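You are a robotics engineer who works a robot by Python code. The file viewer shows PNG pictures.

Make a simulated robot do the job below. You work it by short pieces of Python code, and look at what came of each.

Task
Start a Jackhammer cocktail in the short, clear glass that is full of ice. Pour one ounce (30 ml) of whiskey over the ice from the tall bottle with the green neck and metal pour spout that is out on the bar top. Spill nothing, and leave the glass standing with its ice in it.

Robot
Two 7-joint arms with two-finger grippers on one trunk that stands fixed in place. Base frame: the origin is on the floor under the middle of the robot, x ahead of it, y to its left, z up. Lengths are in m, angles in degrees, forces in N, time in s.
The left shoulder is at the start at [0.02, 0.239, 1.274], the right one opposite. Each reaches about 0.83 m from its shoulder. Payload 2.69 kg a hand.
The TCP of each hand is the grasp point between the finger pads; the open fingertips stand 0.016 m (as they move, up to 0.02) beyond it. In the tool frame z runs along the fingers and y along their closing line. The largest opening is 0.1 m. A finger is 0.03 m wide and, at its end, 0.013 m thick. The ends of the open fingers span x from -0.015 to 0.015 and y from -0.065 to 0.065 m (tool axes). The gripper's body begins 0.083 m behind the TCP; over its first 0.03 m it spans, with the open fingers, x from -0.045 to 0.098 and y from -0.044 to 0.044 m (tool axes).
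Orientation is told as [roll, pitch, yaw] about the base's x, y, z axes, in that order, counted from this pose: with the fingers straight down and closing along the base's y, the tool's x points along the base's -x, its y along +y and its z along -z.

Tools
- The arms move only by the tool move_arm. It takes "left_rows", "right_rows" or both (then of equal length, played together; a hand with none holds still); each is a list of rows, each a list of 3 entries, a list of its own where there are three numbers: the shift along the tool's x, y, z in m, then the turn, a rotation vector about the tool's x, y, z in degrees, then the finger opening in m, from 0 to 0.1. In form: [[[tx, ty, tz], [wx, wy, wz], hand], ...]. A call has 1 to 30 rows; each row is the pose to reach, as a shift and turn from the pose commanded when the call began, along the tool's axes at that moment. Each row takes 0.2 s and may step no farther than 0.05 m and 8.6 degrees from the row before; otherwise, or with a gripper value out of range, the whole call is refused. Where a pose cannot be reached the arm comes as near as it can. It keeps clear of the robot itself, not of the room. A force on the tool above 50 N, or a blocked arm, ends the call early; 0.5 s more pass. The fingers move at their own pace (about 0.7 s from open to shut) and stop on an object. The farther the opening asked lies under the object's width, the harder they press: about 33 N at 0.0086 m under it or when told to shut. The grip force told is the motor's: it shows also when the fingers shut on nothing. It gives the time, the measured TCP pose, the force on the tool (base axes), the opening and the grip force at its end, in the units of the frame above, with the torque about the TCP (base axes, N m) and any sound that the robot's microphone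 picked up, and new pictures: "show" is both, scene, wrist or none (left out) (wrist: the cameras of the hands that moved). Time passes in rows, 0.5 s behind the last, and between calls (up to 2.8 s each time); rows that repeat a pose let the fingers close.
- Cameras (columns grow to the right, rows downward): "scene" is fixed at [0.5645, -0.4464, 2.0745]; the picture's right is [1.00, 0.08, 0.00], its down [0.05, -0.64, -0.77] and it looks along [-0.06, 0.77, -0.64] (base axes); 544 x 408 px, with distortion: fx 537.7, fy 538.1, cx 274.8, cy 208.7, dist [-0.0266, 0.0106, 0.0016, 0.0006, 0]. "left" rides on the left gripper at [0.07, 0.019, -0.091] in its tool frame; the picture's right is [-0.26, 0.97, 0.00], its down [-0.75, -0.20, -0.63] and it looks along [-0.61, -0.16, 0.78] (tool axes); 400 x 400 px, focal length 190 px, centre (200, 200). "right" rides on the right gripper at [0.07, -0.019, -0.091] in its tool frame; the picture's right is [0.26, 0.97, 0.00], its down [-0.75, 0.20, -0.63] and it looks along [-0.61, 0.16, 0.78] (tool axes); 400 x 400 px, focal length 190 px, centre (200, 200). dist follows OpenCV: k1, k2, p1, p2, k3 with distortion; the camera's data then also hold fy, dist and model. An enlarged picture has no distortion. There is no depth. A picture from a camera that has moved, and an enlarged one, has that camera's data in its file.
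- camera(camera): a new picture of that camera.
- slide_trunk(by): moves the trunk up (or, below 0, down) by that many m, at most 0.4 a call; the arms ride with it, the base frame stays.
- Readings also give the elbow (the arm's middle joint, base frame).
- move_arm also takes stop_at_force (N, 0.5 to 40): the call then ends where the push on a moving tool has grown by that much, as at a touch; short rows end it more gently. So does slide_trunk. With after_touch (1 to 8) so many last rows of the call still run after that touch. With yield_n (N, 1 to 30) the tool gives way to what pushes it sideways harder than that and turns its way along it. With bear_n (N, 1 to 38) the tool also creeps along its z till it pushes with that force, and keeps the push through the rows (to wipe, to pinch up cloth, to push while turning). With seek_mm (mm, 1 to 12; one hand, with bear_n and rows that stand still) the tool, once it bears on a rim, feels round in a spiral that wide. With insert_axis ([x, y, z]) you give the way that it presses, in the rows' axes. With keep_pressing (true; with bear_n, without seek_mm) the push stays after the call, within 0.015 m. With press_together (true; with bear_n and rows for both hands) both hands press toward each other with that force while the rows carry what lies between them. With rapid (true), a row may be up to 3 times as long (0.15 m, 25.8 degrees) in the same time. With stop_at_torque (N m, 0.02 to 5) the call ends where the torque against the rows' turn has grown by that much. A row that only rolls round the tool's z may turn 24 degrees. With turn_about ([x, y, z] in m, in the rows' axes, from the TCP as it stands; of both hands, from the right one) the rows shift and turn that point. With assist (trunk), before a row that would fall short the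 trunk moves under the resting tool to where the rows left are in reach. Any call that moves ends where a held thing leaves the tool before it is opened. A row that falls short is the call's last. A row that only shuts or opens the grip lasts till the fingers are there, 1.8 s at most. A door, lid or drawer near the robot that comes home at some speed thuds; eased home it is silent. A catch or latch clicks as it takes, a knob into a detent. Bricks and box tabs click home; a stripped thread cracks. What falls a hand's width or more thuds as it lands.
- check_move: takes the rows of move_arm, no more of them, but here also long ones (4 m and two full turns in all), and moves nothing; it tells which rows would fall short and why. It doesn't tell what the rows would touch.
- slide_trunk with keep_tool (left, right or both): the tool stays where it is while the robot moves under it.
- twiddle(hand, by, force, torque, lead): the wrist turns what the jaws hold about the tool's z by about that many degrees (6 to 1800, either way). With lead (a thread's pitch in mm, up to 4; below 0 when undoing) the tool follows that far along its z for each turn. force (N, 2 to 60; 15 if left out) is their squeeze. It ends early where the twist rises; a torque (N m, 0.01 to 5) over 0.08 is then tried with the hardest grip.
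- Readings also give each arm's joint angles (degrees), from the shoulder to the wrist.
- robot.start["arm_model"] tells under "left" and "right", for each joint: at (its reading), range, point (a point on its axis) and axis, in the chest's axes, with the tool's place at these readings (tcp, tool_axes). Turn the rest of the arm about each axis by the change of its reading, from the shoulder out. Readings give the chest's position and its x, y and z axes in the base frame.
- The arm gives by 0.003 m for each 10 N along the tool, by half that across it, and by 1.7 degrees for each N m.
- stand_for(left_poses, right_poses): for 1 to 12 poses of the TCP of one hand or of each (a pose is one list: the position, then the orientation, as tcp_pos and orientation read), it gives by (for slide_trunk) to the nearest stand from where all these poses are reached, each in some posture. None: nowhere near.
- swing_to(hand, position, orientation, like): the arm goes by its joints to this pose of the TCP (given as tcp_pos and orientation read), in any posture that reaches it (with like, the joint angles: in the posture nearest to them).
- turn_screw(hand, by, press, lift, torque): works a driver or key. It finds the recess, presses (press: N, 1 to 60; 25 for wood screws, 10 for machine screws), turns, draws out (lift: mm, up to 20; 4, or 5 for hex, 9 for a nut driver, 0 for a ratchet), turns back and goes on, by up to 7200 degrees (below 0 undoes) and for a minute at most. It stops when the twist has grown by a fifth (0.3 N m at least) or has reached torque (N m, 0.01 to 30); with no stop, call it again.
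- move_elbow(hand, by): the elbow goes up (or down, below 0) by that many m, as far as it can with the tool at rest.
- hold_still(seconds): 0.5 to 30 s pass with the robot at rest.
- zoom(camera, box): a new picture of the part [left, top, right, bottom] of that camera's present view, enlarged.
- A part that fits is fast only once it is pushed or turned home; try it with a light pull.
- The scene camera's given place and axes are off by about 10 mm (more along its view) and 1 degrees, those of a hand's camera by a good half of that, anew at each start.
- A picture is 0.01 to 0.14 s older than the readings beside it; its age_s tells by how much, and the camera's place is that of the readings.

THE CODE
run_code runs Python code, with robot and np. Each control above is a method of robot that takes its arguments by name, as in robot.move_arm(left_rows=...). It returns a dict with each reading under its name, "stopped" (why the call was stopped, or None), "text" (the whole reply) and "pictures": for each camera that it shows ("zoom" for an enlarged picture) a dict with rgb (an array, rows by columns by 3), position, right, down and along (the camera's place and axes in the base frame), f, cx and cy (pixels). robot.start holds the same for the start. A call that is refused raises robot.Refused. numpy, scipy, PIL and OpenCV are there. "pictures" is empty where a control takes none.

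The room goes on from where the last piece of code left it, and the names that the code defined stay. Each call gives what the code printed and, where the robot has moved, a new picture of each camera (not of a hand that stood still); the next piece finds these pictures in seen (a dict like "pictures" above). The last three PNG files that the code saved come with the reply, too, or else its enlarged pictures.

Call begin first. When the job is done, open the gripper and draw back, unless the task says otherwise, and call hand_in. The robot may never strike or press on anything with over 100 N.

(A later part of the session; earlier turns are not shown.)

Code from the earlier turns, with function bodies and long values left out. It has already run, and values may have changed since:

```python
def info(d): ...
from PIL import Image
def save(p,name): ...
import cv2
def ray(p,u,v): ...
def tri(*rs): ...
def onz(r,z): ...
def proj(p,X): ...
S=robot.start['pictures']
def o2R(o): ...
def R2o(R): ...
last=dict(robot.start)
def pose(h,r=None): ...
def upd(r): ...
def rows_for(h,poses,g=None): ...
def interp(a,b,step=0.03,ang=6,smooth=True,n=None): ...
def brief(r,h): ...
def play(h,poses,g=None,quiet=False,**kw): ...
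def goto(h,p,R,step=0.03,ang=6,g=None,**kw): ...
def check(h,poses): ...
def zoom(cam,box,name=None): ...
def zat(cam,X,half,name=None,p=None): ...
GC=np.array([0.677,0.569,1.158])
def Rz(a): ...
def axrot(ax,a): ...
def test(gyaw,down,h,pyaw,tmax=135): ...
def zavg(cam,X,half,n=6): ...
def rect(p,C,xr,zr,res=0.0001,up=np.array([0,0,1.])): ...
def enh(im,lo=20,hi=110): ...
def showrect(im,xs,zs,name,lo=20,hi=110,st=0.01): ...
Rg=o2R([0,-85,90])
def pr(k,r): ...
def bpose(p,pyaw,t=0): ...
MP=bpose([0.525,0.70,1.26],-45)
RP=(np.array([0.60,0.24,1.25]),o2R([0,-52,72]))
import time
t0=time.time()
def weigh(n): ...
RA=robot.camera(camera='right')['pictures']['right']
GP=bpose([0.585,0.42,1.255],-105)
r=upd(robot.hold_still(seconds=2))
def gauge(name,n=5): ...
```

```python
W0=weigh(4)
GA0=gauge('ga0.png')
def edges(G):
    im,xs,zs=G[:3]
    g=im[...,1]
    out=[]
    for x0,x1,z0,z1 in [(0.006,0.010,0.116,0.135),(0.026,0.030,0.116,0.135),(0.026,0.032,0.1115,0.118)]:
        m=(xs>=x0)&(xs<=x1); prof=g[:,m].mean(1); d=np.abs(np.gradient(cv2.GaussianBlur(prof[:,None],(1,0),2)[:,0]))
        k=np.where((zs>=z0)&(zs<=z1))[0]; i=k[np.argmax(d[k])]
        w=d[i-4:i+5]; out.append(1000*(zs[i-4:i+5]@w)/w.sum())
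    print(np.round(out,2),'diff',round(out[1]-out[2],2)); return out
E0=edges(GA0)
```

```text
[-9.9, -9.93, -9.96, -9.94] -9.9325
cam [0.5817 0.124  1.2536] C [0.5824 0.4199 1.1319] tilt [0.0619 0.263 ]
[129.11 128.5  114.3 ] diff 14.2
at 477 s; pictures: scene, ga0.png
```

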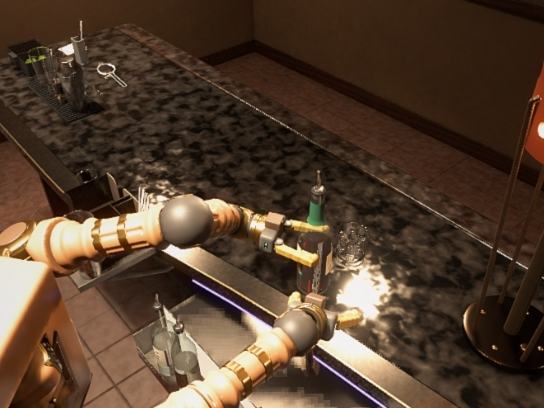

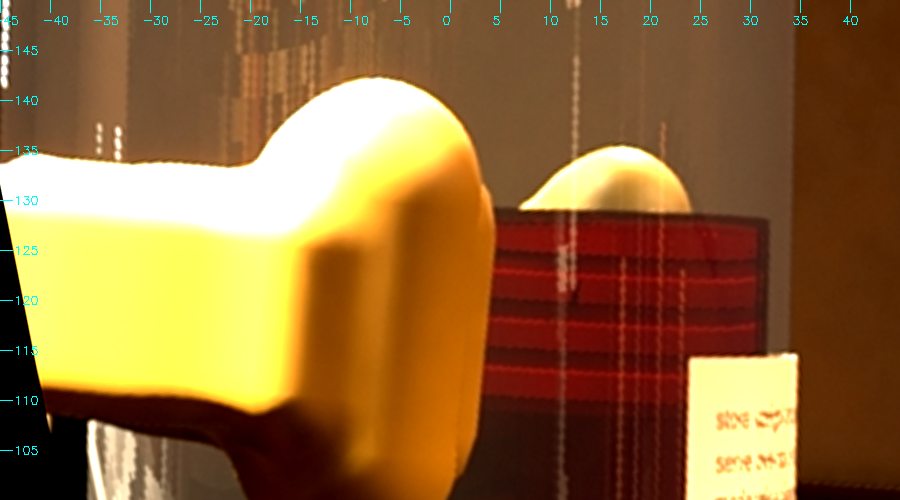

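```python
W0=W0+[-9.97,-9.9]
rng=np.random.default_rng(0)
Pn=rng.uniform([-36,-36,5],[36,36,280],(2000000,3))
rr=np.interp(Pn[:,2],[5,168,185,205,280],[35.8,35.8,27,12,11]); Pn=Pn[np.hypot(Pn[:,0],Pn[:,1])<rr]
dv=72*72*275/2e6/1000; V0=(Pn[:,2]<134).sum()*dv; print(len(Pn)*dv,V0)
for t in (70,74,78,80,82,84,86,88,90,95,100,110):
    up=np.array([-np.sin(np.radians(t)),0,np.cos(np.radians(t))]); h=np.sort(Pn@up)
    s=[h[int(v/dv)] for v in (V0,V0-30)]
    print(t,[round(s[0]-np.array(q)@up,1) for q in [(10,0,280),(0,0,305),(11.5,0,331)]],round(s[1]-np.array((11.5,0,331))@up,1))
TIP=np.array([0.0115,0,0.2036]); PY=-45
U=np.array([np.cos(np.radians(PY)),np.sin(np.radians(PY)),0])
AIM=GC[:2]-0.018*U[:2]; DZ=0.0
def tipz(t): return np.interp(t,[0,30,50,60,70,75,80,85,90,140],[1.465,1.425,1.345,1.30,1.25,1.224,1.201,1.187,1.182,1.182])
def ppose(t):
    Rb=Rz(PY)@axrot([0,1,0],t)
    tip=np.r_[AIM,tipz(t)+DZ]
    p=tip-Rb@TIP
    if t<70:
        p70=np.r_[AIM,tipz(70)+DZ]-Rz(PY)@axrot([0,1,0],70)@TIP
        p[:2]=p70[:2]
    return (p,Rb@Rg)
for t in (0,30,50,60,70,75,80,85,90,100,110):
    p,R=ppose(t); Rb=R@Rg.T; print(t,p,(p+Rb@[0.038,0,-0.1275])[2].round(3),(p+R@[0.098,-0.044,-0.1])[2].round(3))
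check('left',[ppose(t) for t in (0,30,50,60,70,75,80,85,90,100,110,120)])
```

```text
766.2785328 519.7203
70 [np.float64(-38.5), np.float64(-56.4), np.float64(-54.5)] -57.7
74 [np.float64(-27.5), np.float64(-44.0), np.float64(-40.1)] -42.9
78 [np.float64(-15.7), np.float64(-30.7), np.float64(-24.9)] -27.3
80 [np.float64(-9.7), np.float64(-23.9), np.float64(-17.1)] -19.5
82 [np.float64(-3.8), np.float64(-17.2), np.float64(-9.4)] -11.6
84 [np.float64(2.0), np.float64(-10.6), np.float64(-1.8)] -3.9
86 [np.float64(7.7), np.float64(-4.0), np.float64(5.6)] 3.6
88 [np.float64(13.4), np.float64(2.5), np.float64(13.1)] 11.1
90 [np.float64(19.2), np.float64(9.2), np.float64(20.7)] 18.6
95 [np.float64(35.0), np.float64(27.2), np.float64(40.9)] 38.6
100 [np.float64(51.0), np.float64(45.5), np.float64(61.4)] 58.9
110 [np.float64(83.3), np.float64(82.5), np.float64(102.2)] 99.3
0 [0.5262 0.7198 1.2614] 1.134 1.172
30 [0.5262 0.7198 1.2544] 1.125 1.155
50 [0.5262 0.7198 1.2229] 1.112 1.132
60 [0.5262 0.7198 1.2082] 1.112 1.126
70 [0.5262 0.7198 1.1912] 1.112 1.119
75 [0.5231 0.7229 1.1824] 1.113 1.117
80 [0.5211 0.7249 1.177 ] 1.117 1.118
85 [0.5201 0.7259 1.1807] 1.132 1.129
90 [0.5203 0.7257 1.1935] 1.155 1.149
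100 [0.5239 0.7221 1.2287] 1.213 1.201
110 [0.5318 0.7142 1.2624] 1.27 1.252
every row is in reach
at 477 s; pictures: scene
```

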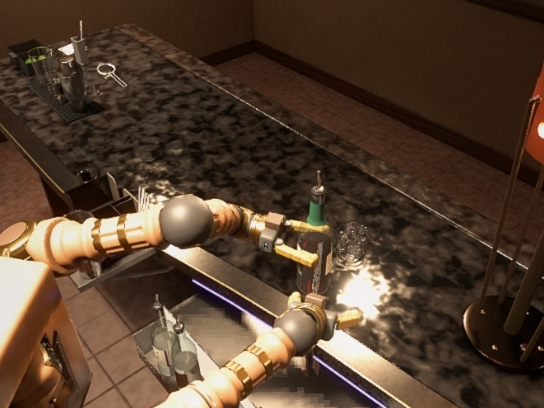

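```python
def tilt_seq(t0,t1,n):
    return [ppose(t0+(t1-t0)*(s*s*(3-2*s))) for s in np.arange(1,n+1)/n]
r=goto('left',*ppose(0),step=0.015,ang=4)
r=play('left',tilt_seq(0,70,28),show='wrist')
r=upd(robot.hold_still(seconds=1)); brief(r,'left')
def tipnow():
    p,R=pose('left'); Rb=R@Rg.T; return p+Rb@TIP, np.degrees(np.arccos(Rb[2,2]))
print(tipnow(),AIM)
def upright(p):
    return p
T1=zat('scene',GC+[-0.01,0.01,0.03],40,'t1.png')
T2=zat('right',GC+[-0.01,0.01,0.03],45,'t2.png')
T3=zat('left',GC+[-0.01,0.01,0.04],60,'t3.png')
```

```text
t 484.4 stop None left [0.5242, 0.7188, 1.2625] [-0.7, -84.9, 45.3] F [1.0, -0.3, -10.1] M [0.04, 0.01, 0.01] w 0.0768 30.6 q [108.6, 11.9, -55.0, 89.3, 5.3, 50.8, 45.8] el [0.3212, 0.3277, 1.4529]
t 490.3 stop None left [0.5247, 0.7185, 1.1922] [88.1, -20.2, -39.8] F [-0.2, 0.5, -10.2] M [-0.16, -0.22, 0.0] w 0.0768 31.0 q [73.3, 1.2, -79.2, 82.6, 29.1, 38.8, 2.9] el [0.3239, 0.2741, 1.2792]
t 491.3 stop None left [0.5246, 0.7187, 1.1924] [88.1, -20.2, -39.8] F [0.2, -0.2, -10.2] M [-0.22, -0.21, -0.01] w 0.0768 30.7 q [73.3, 1.2, -79.2, 82.6, 29.1, 38.8, 2.9] el [0.3283, 0.2728, 1.2769]
(array([0.6621, 0.5805, 1.2522]), np.float64(69.7146295936767)) [0.6643 0.5817]
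at 491 s; pictures: scene, left, t1.png, t2.png, t3.png
```

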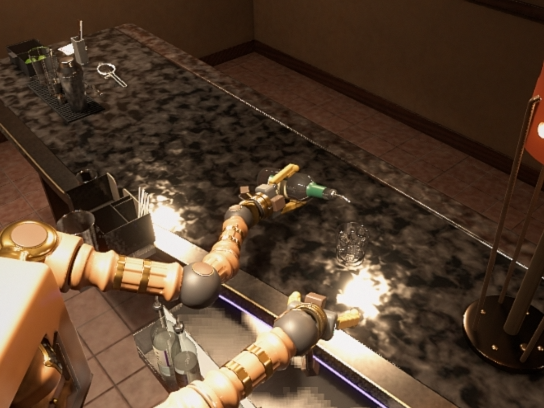

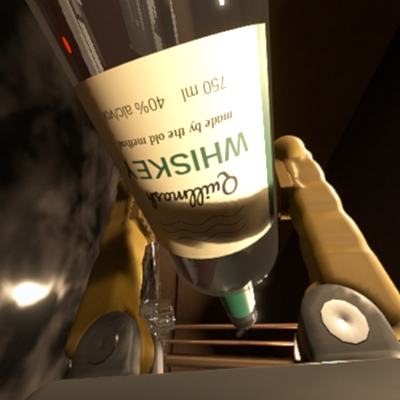

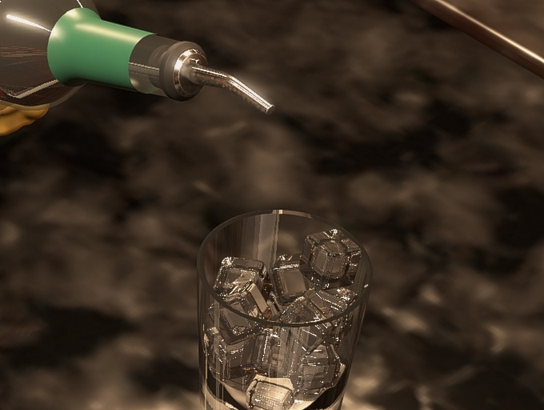

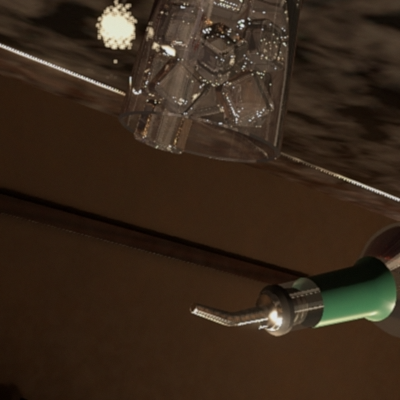

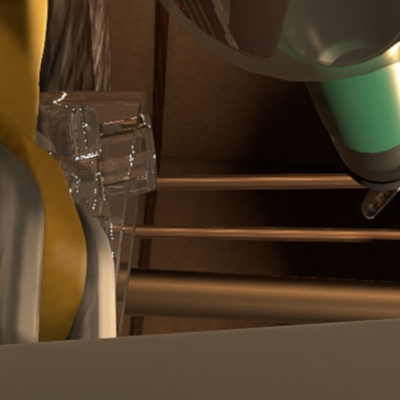

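```python
tp=tri(ray(T1,271,109),ray(T2,192,310)); rc=tri(ray(T1,284,268),ray(T2,197,137))
print(tp,rc,tp[0]-rc[0])
tp=tri(ray(T1,271,109),ray(T2,192,310),ray(T3,367,215)); rc=tri(ray(T1,284,268),ray(T2,197,137),ray(T3,133,215))
print(tp,rc,tp[0]-rc[0])
print('top cube',tri(ray(T1,330,248),ray(T2,160,135)))
circ=GC+0.043*np.c_[np.cos(np.linspace(0,6.283,60)),np.sin(np.linspace(0,6.283,60)),np.zeros(60)]
def over(P,extra=[]):
    im=np.ascontiguousarray(np.asarray(P['rgb']).astype('uint8'))
    for u,v in proj(P,circ): cv2.circle(im,(int(u),int(v)),1,(0,255,0),-1)
    for u,v in proj(P,[tipnow()[0]]+extra): cv2.circle(im,(int(u),int(v)),3,(0,255,255),1)
    return im[:400]
Image.fromarray(np.hstack([over(T1),over(T2),over(T3)])).save('ov.png')
```

```text
(array([0.6612, 0.5819, 1.247 ]), [0.0004975379514226402, 0.0004975379514227398]) (array([0.6754, 0.571 , 1.1556]), [0.000591194598757849, 0.0005911945987578846]) [-0.0142  0.0109  0.0914]
(array([0.6604, 0.58  , 1.2515]), [0.0025839266302116167, 0.0044011293866972005, 0.006493931339726887]) (array([0.6753, 0.5652, 1.1643]), [0.002715892064138704, 0.007394602762900579, 0.00975146197898199]) [-0.0148  0.0148  0.0872]
top cube (array([0.6995, 0.5892, 1.1541]), [9.513904584436438e-05, 9.513904584416513e-05])
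at 491 s; pictures: ov.png
```

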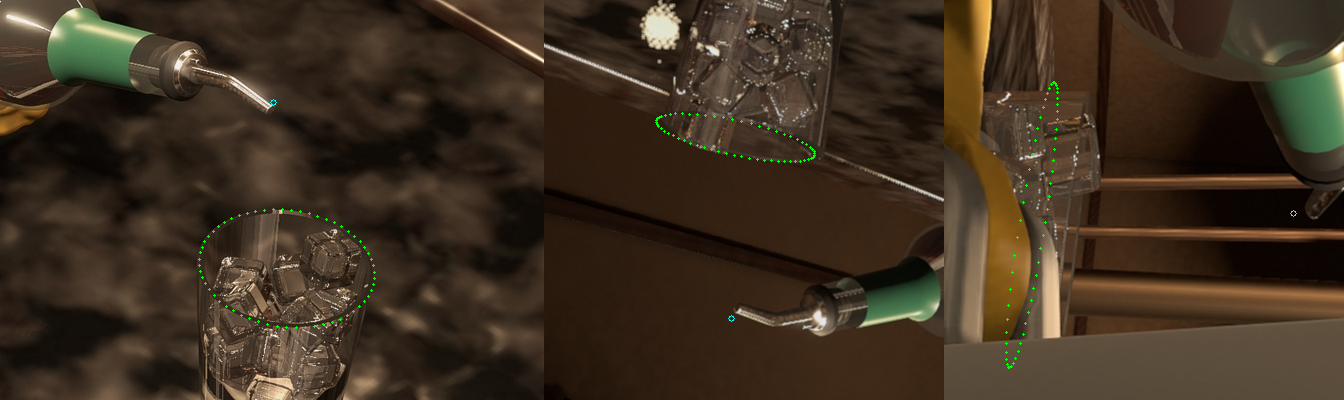

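```python
r=play('left',tilt_seq(70,77,8))
RA=robot.camera(camera='right')['pictures']['right']
def box(p,X,half):
    u,v=proj(p,X)[0]; hx=half*p['rgb'].shape[1]/p['rgb'].shape[0]
    return [int(round(a)) for a in (u-hx,v-half,u+hx,v+half)]
BR=box(RA,GC+[-0.005,0.005,-0.02],38); BS=box(S['scene'],GC+[-0.005,0.005,-0.01],36)
def pulse(th,hold=0,nup=5,ndown=4,look=True,base=77):
    up=tilt_seq(base,th,nup)+[ppose(th)]*hold; dn=tilt_seq(th,base,ndown)
    ims=[]
    if look:
        t0=last['time_s']
        try:
            r=play('left',up,quiet=True); t1=r['time_s']; tp=tipnow()
            ims.append(robot.zoom(camera='right',box=BR)['pictures']['zoom']['rgb'])
        finally:
            r=play('left',dn,quiet=True)
        print('times',t0,t1,r['time_s'],tp)
    else:
        r=play('left',up+dn,quiet=True); print(r['time_s'])
    print([l for l in r['text'].split('\n') if 'sound' in l or 'hear' in l])
    r=upd(robot.hold_still(seconds=1.5))
    ims.append(robot.zoom(camera='right',box=BR)['pictures']['zoom']['rgb'])
    ims=[np.asarray(i)[::-1,::-1] for i in ims]
    ims.append(np.asarray(robot.zoom(camera='scene',box=BS)['pictures']['zoom']['rgb'])[:400])
    Image.fromarray(enh(np.hstack(ims).astype(float),5,170)).save('pulse.png')
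pulse(83)
```

```text
t 493.5 stop None left [0.5207, 0.7237, 1.1797] [88.8, -13.3, -40.0] F [-0.2, -0.1, -10.2] M [-0.21, -0.22, -0.02] w 0.0768 31.1 q [69.2, 1.7, -81.8, 81.1, 32.5, 37.4, -2.2] el [0.3202, 0.2799, 1.2525]
times 493.5 494.9 496.4 (array([0.6629, 0.5812, 1.1945]), np.float64(82.66692127026923))
[]
at 498 s; pictures: scene, left, pulse.png
```

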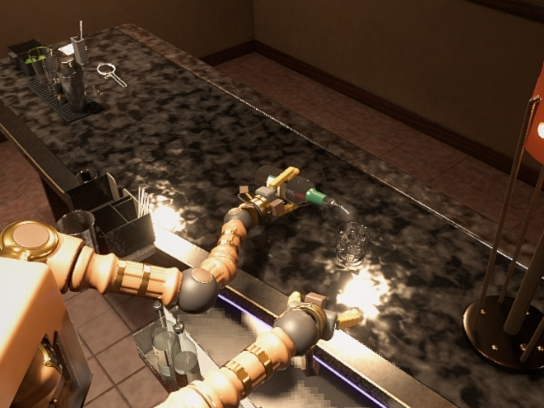

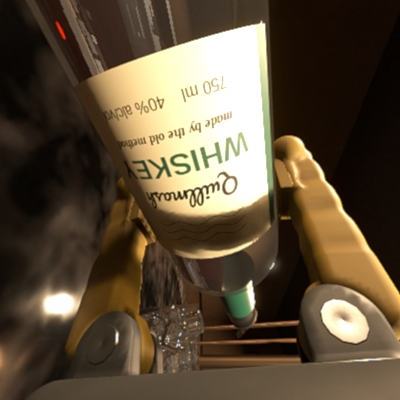

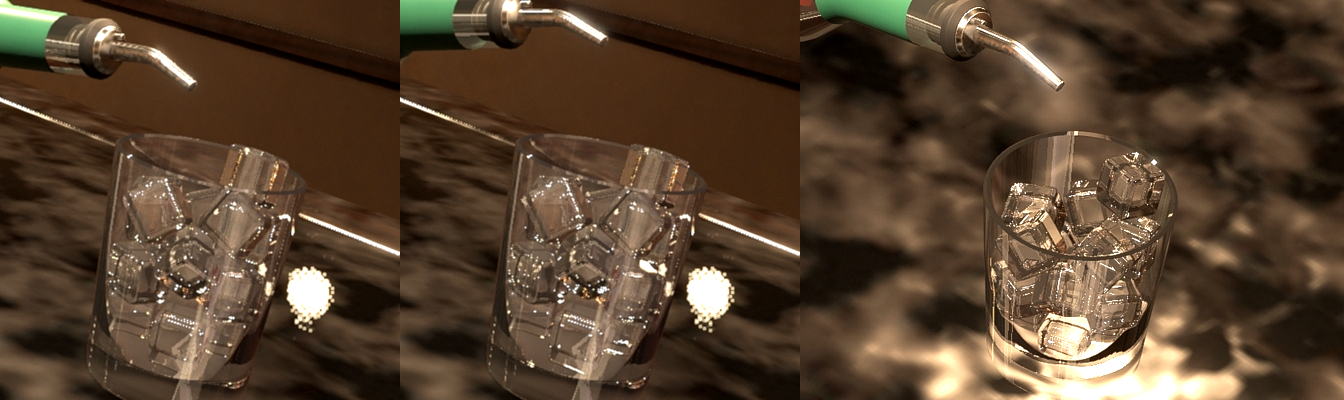

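```python
pulse(86)
```

```text
times 497.9 499.3 500.6 (array([0.6622, 0.5805, 1.1879]), np.float64(85.5819140863721))
[]
at 502 s; pictures: scene, pulse.png
```

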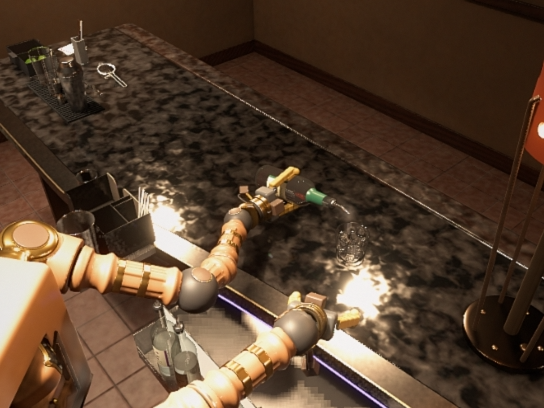

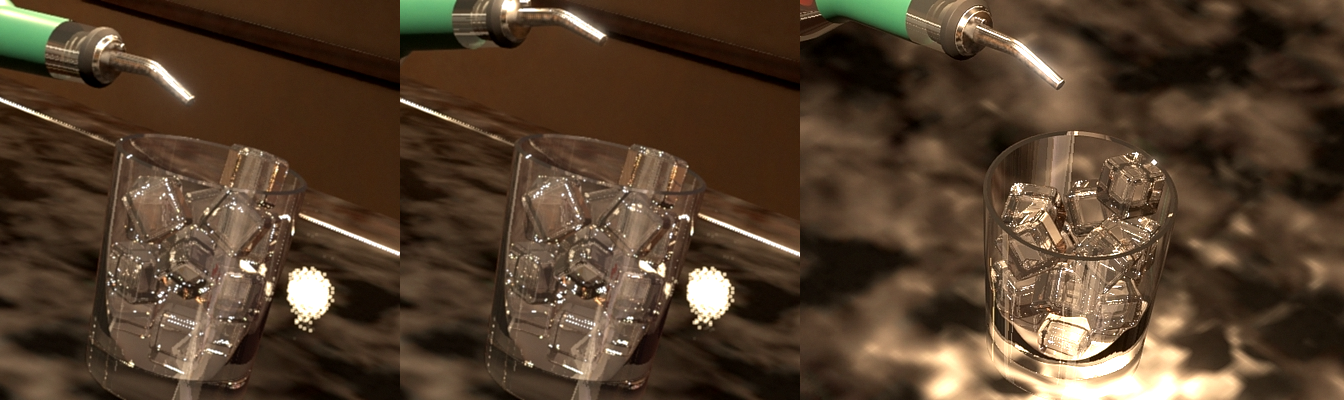

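```python
DZ=-0.006
r=goto('left',*ppose(77),step=0.003)
pulse(89)
```

```text
t 503.1 stop None left [0.5204, 0.7228, 1.1747] [88.8, -13.1, -40.0] F [-0.8, 0.0, -9.7] M [-0.2, -0.23, -0.03] w 0.0768 30.6 q [68.8, 1.8, -81.3, 80.4, 33.7, 37.3, -3.7] el [0.3179, 0.2785, 1.253]
times 503.1 504.6 506.2 (array([0.6633, 0.5818, 1.178 ]), np.float64(88.89547077316419))
[]
at 508 s; pictures: scene, left, pulse.png
```

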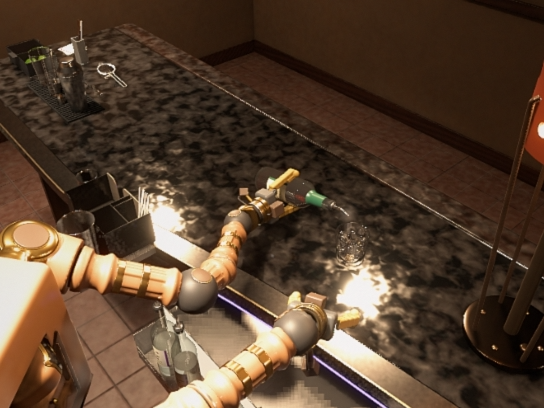

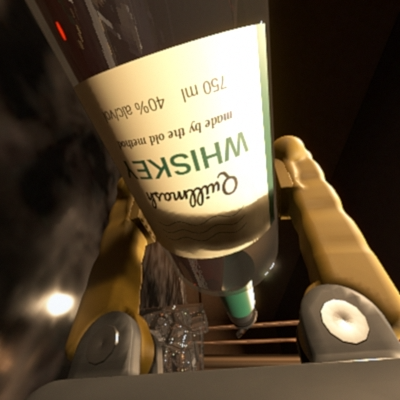

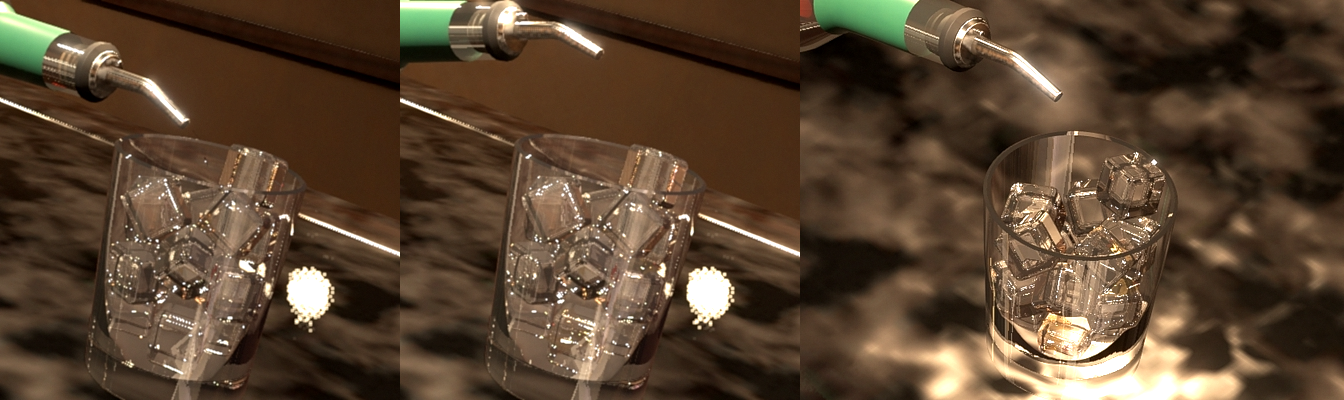

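```python
pulse(92,nup=6,ndown=5)
im=Image.open('pulse.png').crop((60,40,340,260)).resize((840,660),Image.BICUBIC); im.save('crop.png')
```

```text
times 507.8 510.9 512.6 (array([0.6618, 0.5815, 1.1777]), np.float64(91.72839131161004))
[]
at 514 s; pictures: scene, pulse.png, crop.png
```

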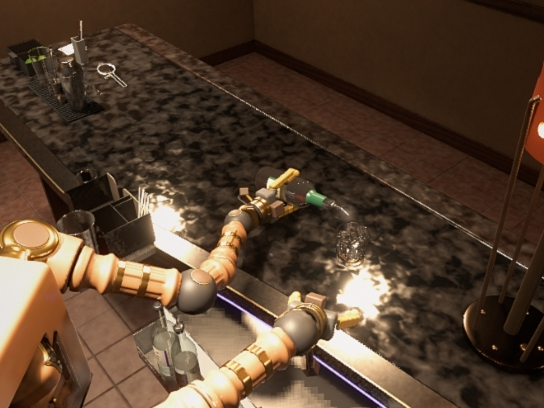

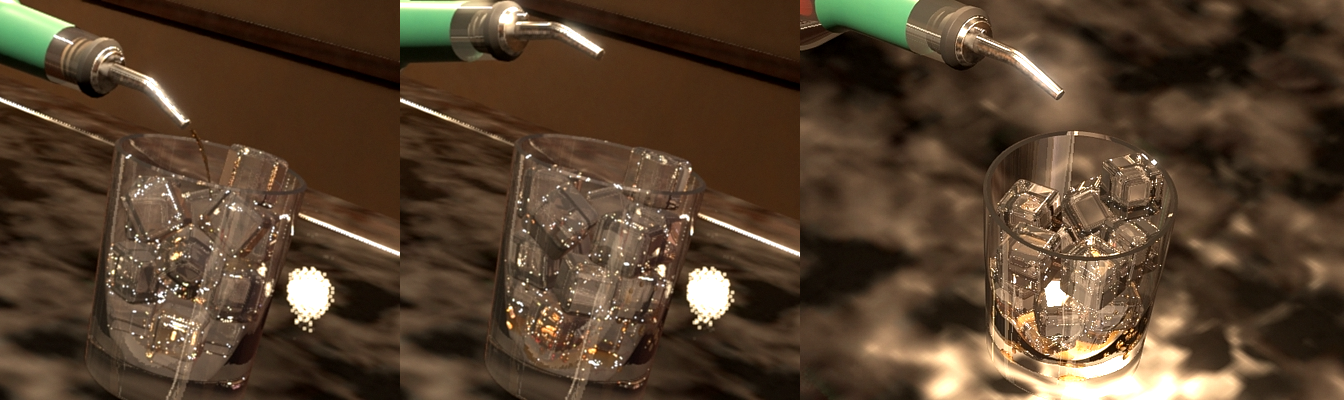

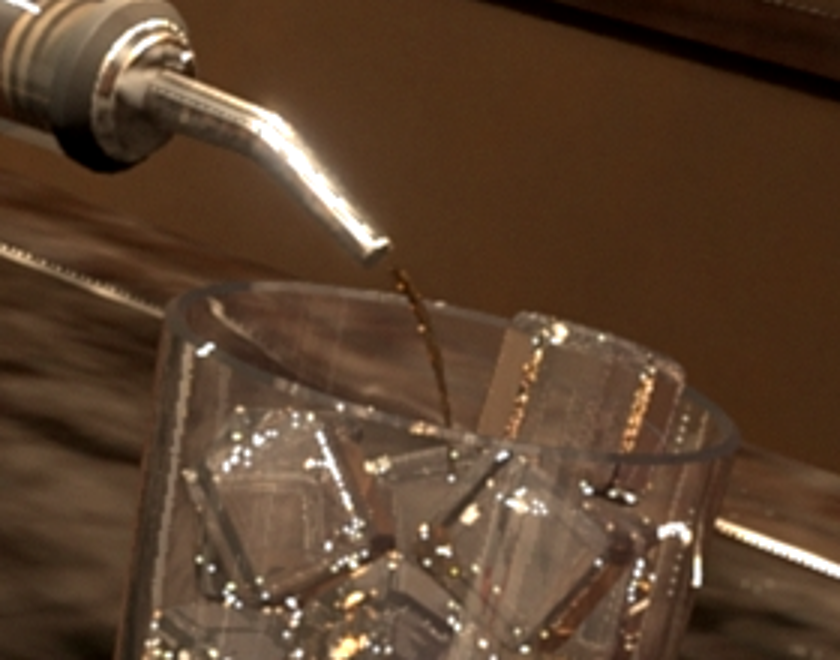

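```python
def to_gauge():
    r=play('left',tilt_seq(77,0,30),quiet=True)
    r=goto('left',*GP,step=0.015,ang=4)
    r=upd(robot.hold_still(seconds=4))
def to_pour():
    r=goto('left',*ppose(0),step=0.015,ang=4,quiet=True)
    r=play('left',tilt_seq(0,77,30))
    r=upd(robot.hold_still(seconds=2)); print(tipnow())
to_gauge()
GA1=gauge('ga1.png'); E1=edges(GA1)
W1=weigh(2)
```

```text
t 531.3 stop None left [0.5831, 0.4199, 1.2562] [1.4, -85.0, -16.1] F [-0.2, 0.5, -9.6] M [-0.03, 0.0, 0.03] w 0.0768 30.6 q [110.2, -3.7, -50.7, 104.9, -25.9, 97.7, 48.0] el [0.3285, 0.2409, 1.469]
cam [0.5837 0.1238 1.2547] C [0.5844 0.4212 1.131 ] tilt [-0.1309 -0.0981]
[130.32 116.1  116.11] diff -0.01
[-9.92, -9.89] -9.905000000000001
at 595 s; pictures: scene, left, ga1.png
```

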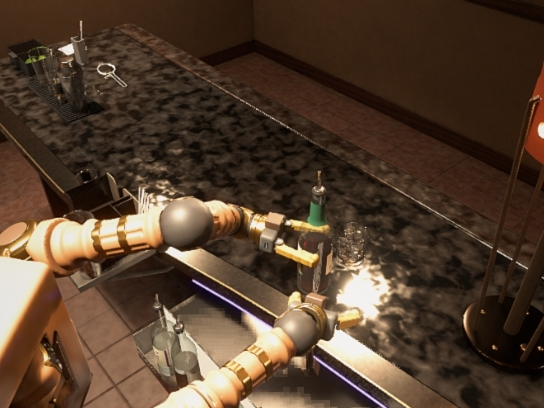

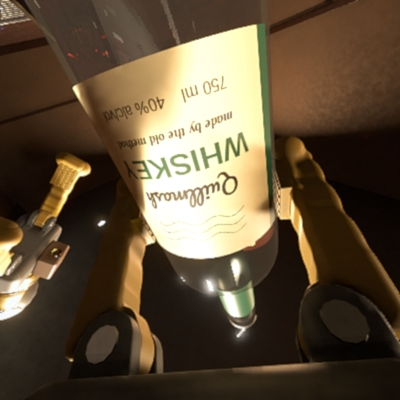

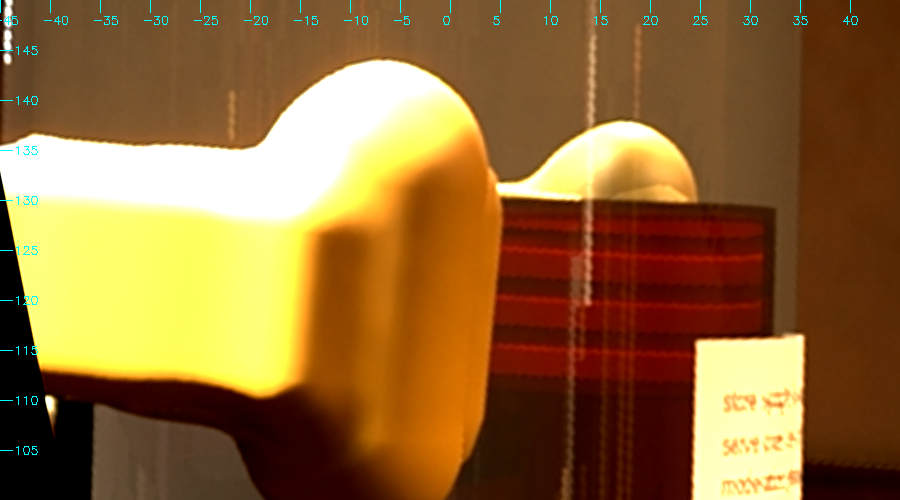

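```python
def sub(prof,zs,z0,z1,sign):
    d=sign*np.gradient(cv2.GaussianBlur(prof[:,None].astype('float32'),(1,0),2)[:,0])
    k=np.where((zs>=z0)&(zs<=z1))[0]; i=k[np.argmax(d[k])]
    w=np.clip(d[i-5:i+6]-0.3*d[i],0,None); return (zs[i-5:i+6]@w)/w.sum()
def level(G):
    im,xs,zs,Z,C=G; g=im[...,1]
    D=np.linalg.norm((C-np.array(Z['position']))[:2]); zc=Z['position'][2]-C[2]
    xr=sub(g[(zs>0.103)&(zs<0.111)].mean(0),xs,0.028,0.043,-1)   # label silhouette
    xc=xr-0.0384
    def true(z,x,r): return zc+(z-zc)*(D-np.sqrt(r*r-x*x))/D
    m=(xs>xr-0.008)&(xs<xr-0.004)
    zl=sub(g[:,m].mean(1),zs,0.110,0.121,1)
    zv=sub(g[:,m].mean(1),zs,zl+0.002,0.135,-1)
    out=(true(zv,0.0305,0.0358)-true(zl,0.0305,0.038))*1000
    print('xr %.1f label %.2f level %.2f diff true %.2f'%(xr*1e3,zl*1e3,zv*1e3,out)); return out
L0=level(GA0); L1=level(GA1)
GA1b=gauge('ga1.png'); L1b=level(GA1b)
print((L0-L1)*4.03,(L0-L1b)*4.03)
```

```text
xr 34.5 label 114.29 level 128.46 diff true 13.17
xr 35.1 label 116.12 level 129.55 diff true 12.48
cam [0.5837 0.1238 1.2547] C [0.5842 0.4213 1.131 ] tilt [-0.0351 -0.1259]
xr 35.4 label 116.00 level 129.45 diff true 12.50
2.7540925945177177 2.699843904602133
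at 595 s; pictures: ga1.png
```

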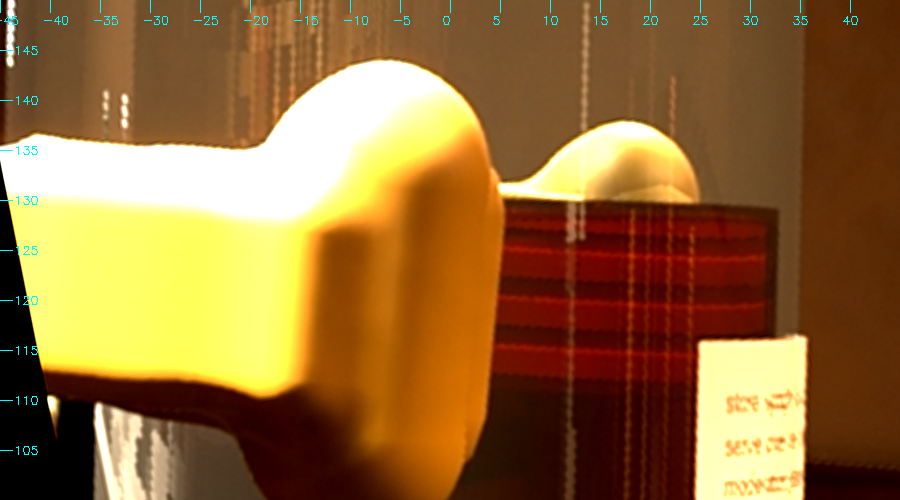

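```python
to_pour()
pulse(95,hold=11,nup=7,ndown=6)
im=Image.open('pulse.png').crop((60,40,340,260)).resize((840,660),Image.BICUBIC); im.save('crop.png')
```

```text
t 609.7 stop None left [0.5206, 0.7227, 1.1743] [88.9, -13.3, -39.8] F [1.2, 0.5, -10.7] M [-0.19, -0.22, -0.01] w 0.0768 30.6 q [68.6, 1.9, -81.3, 80.2, 34.2, 37.0, -3.9] el [0.3186, 0.2792, 1.2525]
(array([0.6628, 0.5807, 1.21  ]), np.float64(76.65567008760348))
times 611.7 615.3 617.6 (array([0.6627, 0.581 , 1.1759]), np.float64(94.91617063896473))
[]
at 620 s; pictures: scene, left, pulse.png, crop.png
```

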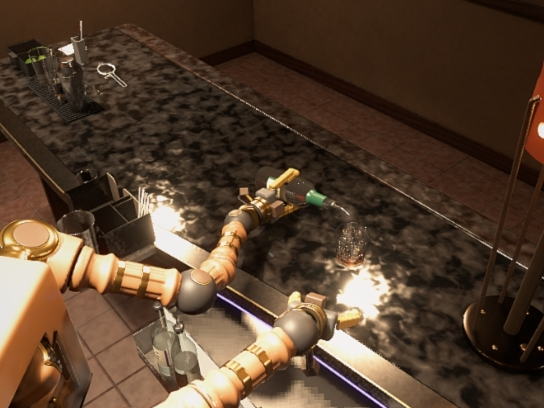

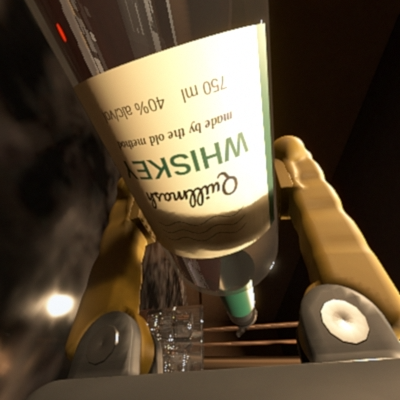

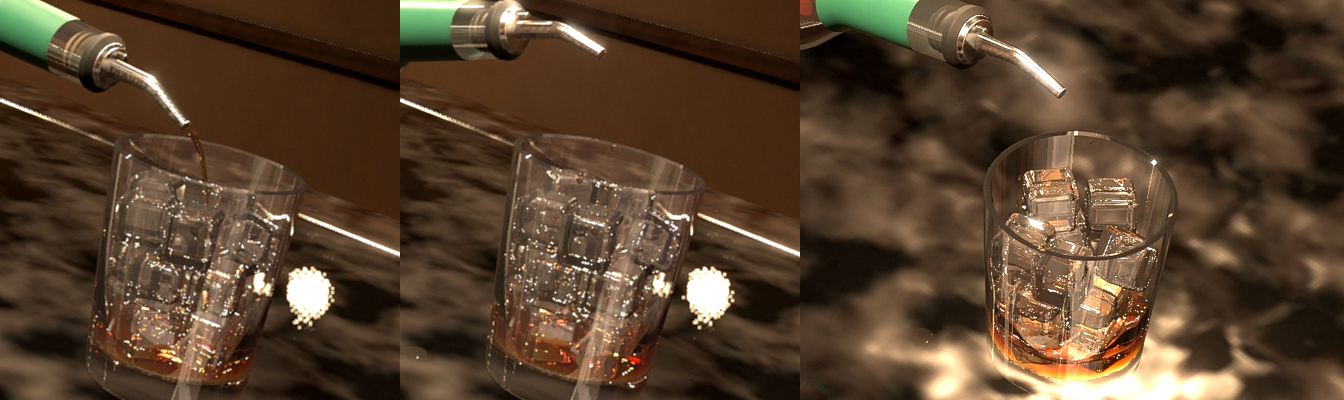

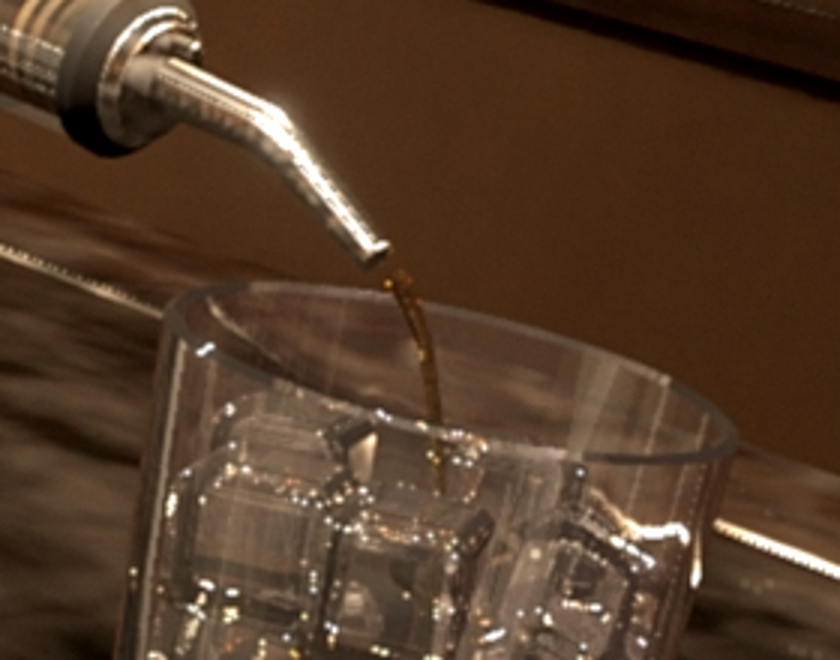

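```python
s1=zoom('scene',[305,225,375,285],'s1.png')
s2=zat('right',[0.61,0.57,1.075],34,'s2.png')
to_gauge()
GA2=gauge('ga2.png'); L2=level(GA2); print((L0-L2)*4.03)
W2=weigh(2)
```

```text
t 634.3 stop None left [0.5836, 0.4212, 1.2549] [-0.4, -85.1, -14.4] F [1.5, 0.6, -9.1] M [-0.01, -0.06, 0.01] w 0.0768 31.1 q [109.3, -3.8, -50.8, 104.6, -25.4, 98.1, 48.2] el [0.3317, 0.2408, 1.4657]
cam [0.5825 0.1244 1.2548] C [0.5839 0.4209 1.1297] tilt [-0.088   0.0588]
xr 35.7 label 115.92 level 125.46 diff true 8.82
17.50927441378113
[-9.75, -9.72] -9.735
at 698 s; pictures: scene, left, s1.png, s2.png, ga2.png
```

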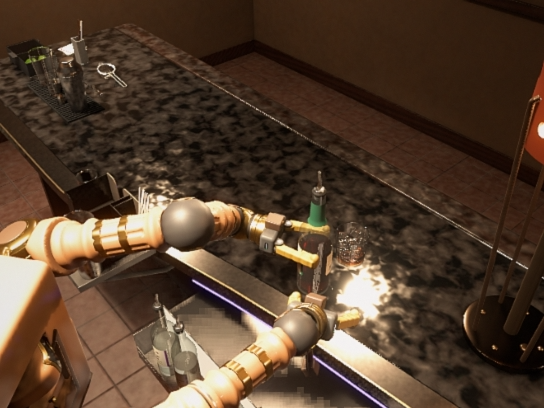

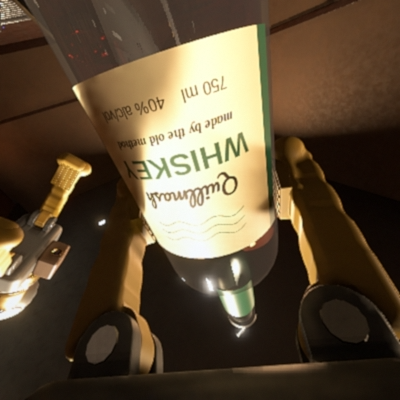

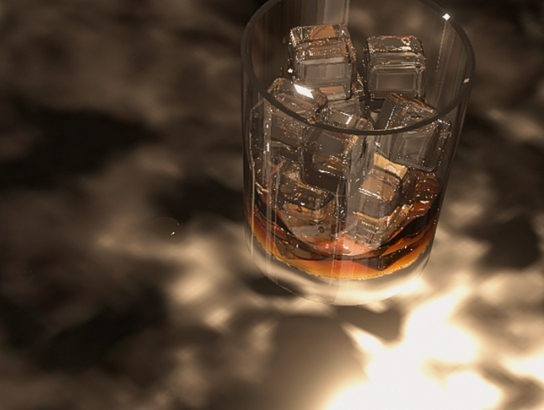

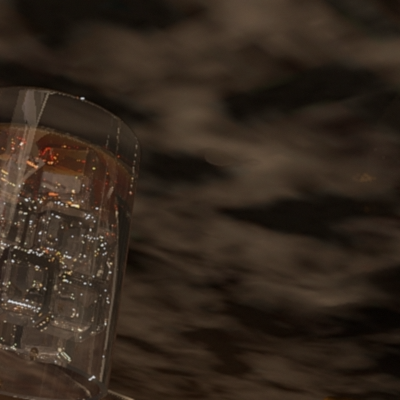

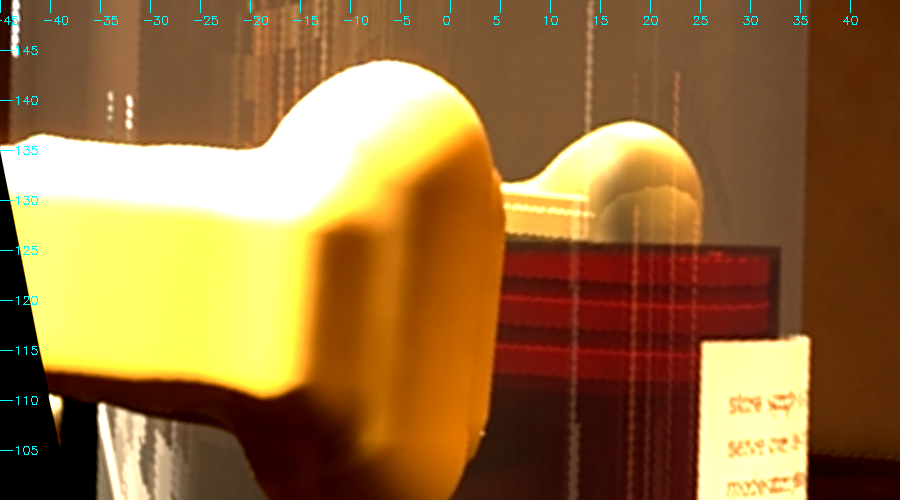

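```python
W2+=weigh(3); print(np.mean(W2)-np.mean(W0))
def tipz(t): return np.interp(t,[0,30,50,60,70,75,80,85,88,140],[1.465,1.425,1.345,1.30,1.25,1.224,1.200,1.181,1.175,1.175])
to_pour()
pulse(93,hold=14,nup=7,ndown=7,look=False)
```

```text
[-9.78, -9.74, -9.79] -9.77
0.17733333333333157
t 803.0 stop None left [0.521, 0.725, 1.1742] [89.0, -13.2, -40.1] F [0.3, 1.0, -9.7] M [-0.17, -0.24, 0.0] w 0.0768 30.4 q [68.0, 2.1, -80.9, 79.3, 35.8, 37.1, -5.1] el [0.3142, 0.2804, 1.2557]
(array([0.6624, 0.5823, 1.2097]), np.float64(76.76398396917052))
811.1
[]
at 813 s; pictures: scene, left, pulse.png
```

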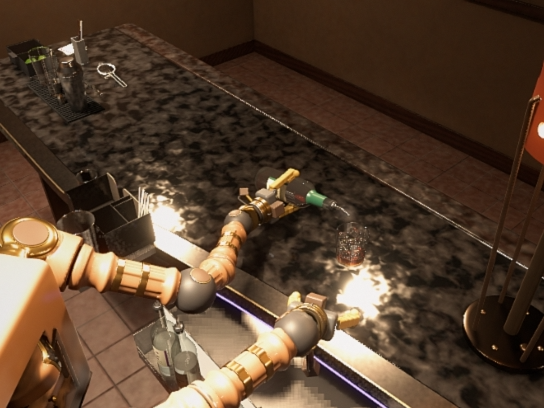

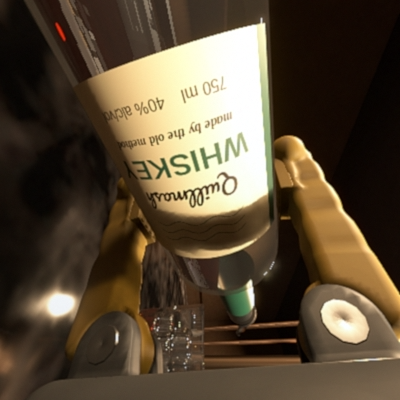

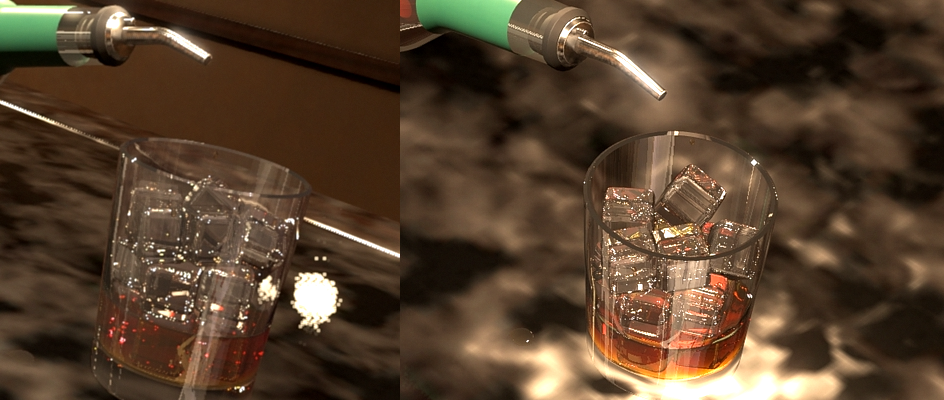

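```python
to_gauge()
GA3=gauge('ga3.png'); L3=level(GA3); print((L0-L3)*4.03)
W3=weigh(5); print(np.mean(W3)-np.mean(W0))
GA3b=gauge('ga3.png'); L3b=level(GA3b); print((L0-L3b)*4.03)
```

```text
t 826.1 stop None left [0.583, 0.4201, 1.2568] [-2.3, -84.9, -12.4] F [-0.5, -0.4, -9.2] M [0.03, 0.01, 0.02] w 0.0768 30.4 q [109.4, -3.5, -50.3, 104.7, -25.4, 97.9, 47.9] el [0.3314, 0.2434, 1.4705]
cam [0.5836 0.124  1.2536] C [0.5827 0.421  1.1313] tilt [0.1427 0.1647]
xr 36.5 label 113.27 level 119.83 diff true 6.03
28.77796961752895
[-9.68, -9.7, -9.63, -9.65, -9.69] -9.669999999999998
0.26333333333333364
cam [0.5836 0.124  1.2536] C [0.5827 0.421  1.1313] tilt [0.1427 0.1647]
xr 36.6 label 113.02 level 119.67 diff true 6.11
28.446049410060887
at 980 s; pictures: scene, left, ga3.png
```

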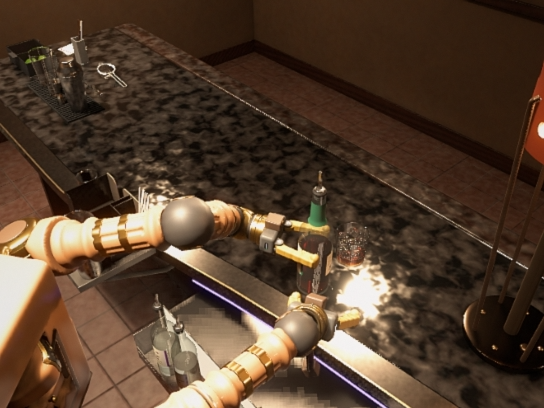

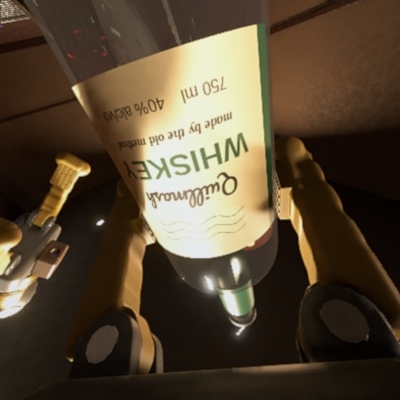

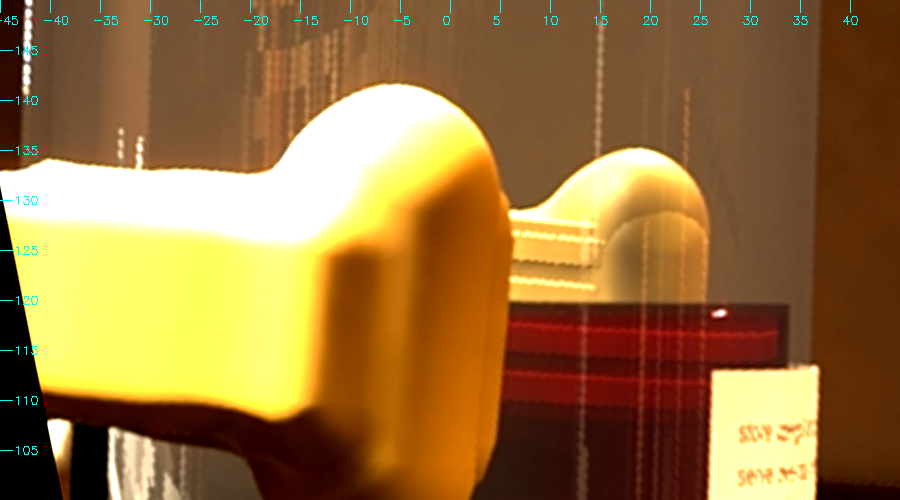

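```python
to_pour()
pulse(92,hold=0,nup=7,ndown=7,look=False)
to_gauge()
GA4=gauge('ga4.png'); L4=level(GA4); print((L0-L4)*4.03)
W4=weigh(4); print(np.mean(W4)-np.mean(W0))
GA4b=gauge('ga4.png'); L4b=level(GA4b); print((L0-L4b)*4.03)
```

```text
t 994.3 stop None left [0.5205, 0.7234, 1.1725] [88.9, -13.2, -40.2] F [0.0, -0.4, -9.1] M [-0.18, -0.21, 0.01] w 0.0768 30.4 q [67.4, 2.1, -81.4, 79.3, 35.6, 36.9, -4.3] el [0.3159, 0.2817, 1.2505]
(array([0.6616, 0.5806, 1.2082]), np.float64(76.75526841684342))
999.5
[]
t 1014.4 stop None left [0.583, 0.4207, 1.2559] [-3.2, -85.1, -11.5] F [-0.3, -0.1, -9.5] M [0.01, 0.01, -0.03] w 0.0768 30.1 q [109.1, -3.7, -50.7, 104.7, -24.9, 98.1, 48.4] el [0.3332, 0.2392, 1.4681]
cam [0.5838 0.1258 1.2529] C [0.5843 0.4187 1.1301] tilt [-0.0348  0.2915]
xr 34.0 label 114.62 level 120.78 diff true 5.66
30.24096522553319
[-9.67, -9.66, -9.63, -9.64] -9.65
0.28333333333333144
cam [0.5838 0.1258 1.2529] C [0.5843 0.4187 1.1301] tilt [-0.0348  0.2915]
xr 34.1 label 114.40 level 120.66 diff true 5.74
29.91281460634163
at 1138 s; pictures: scene, pulse.png, ga4.png
```

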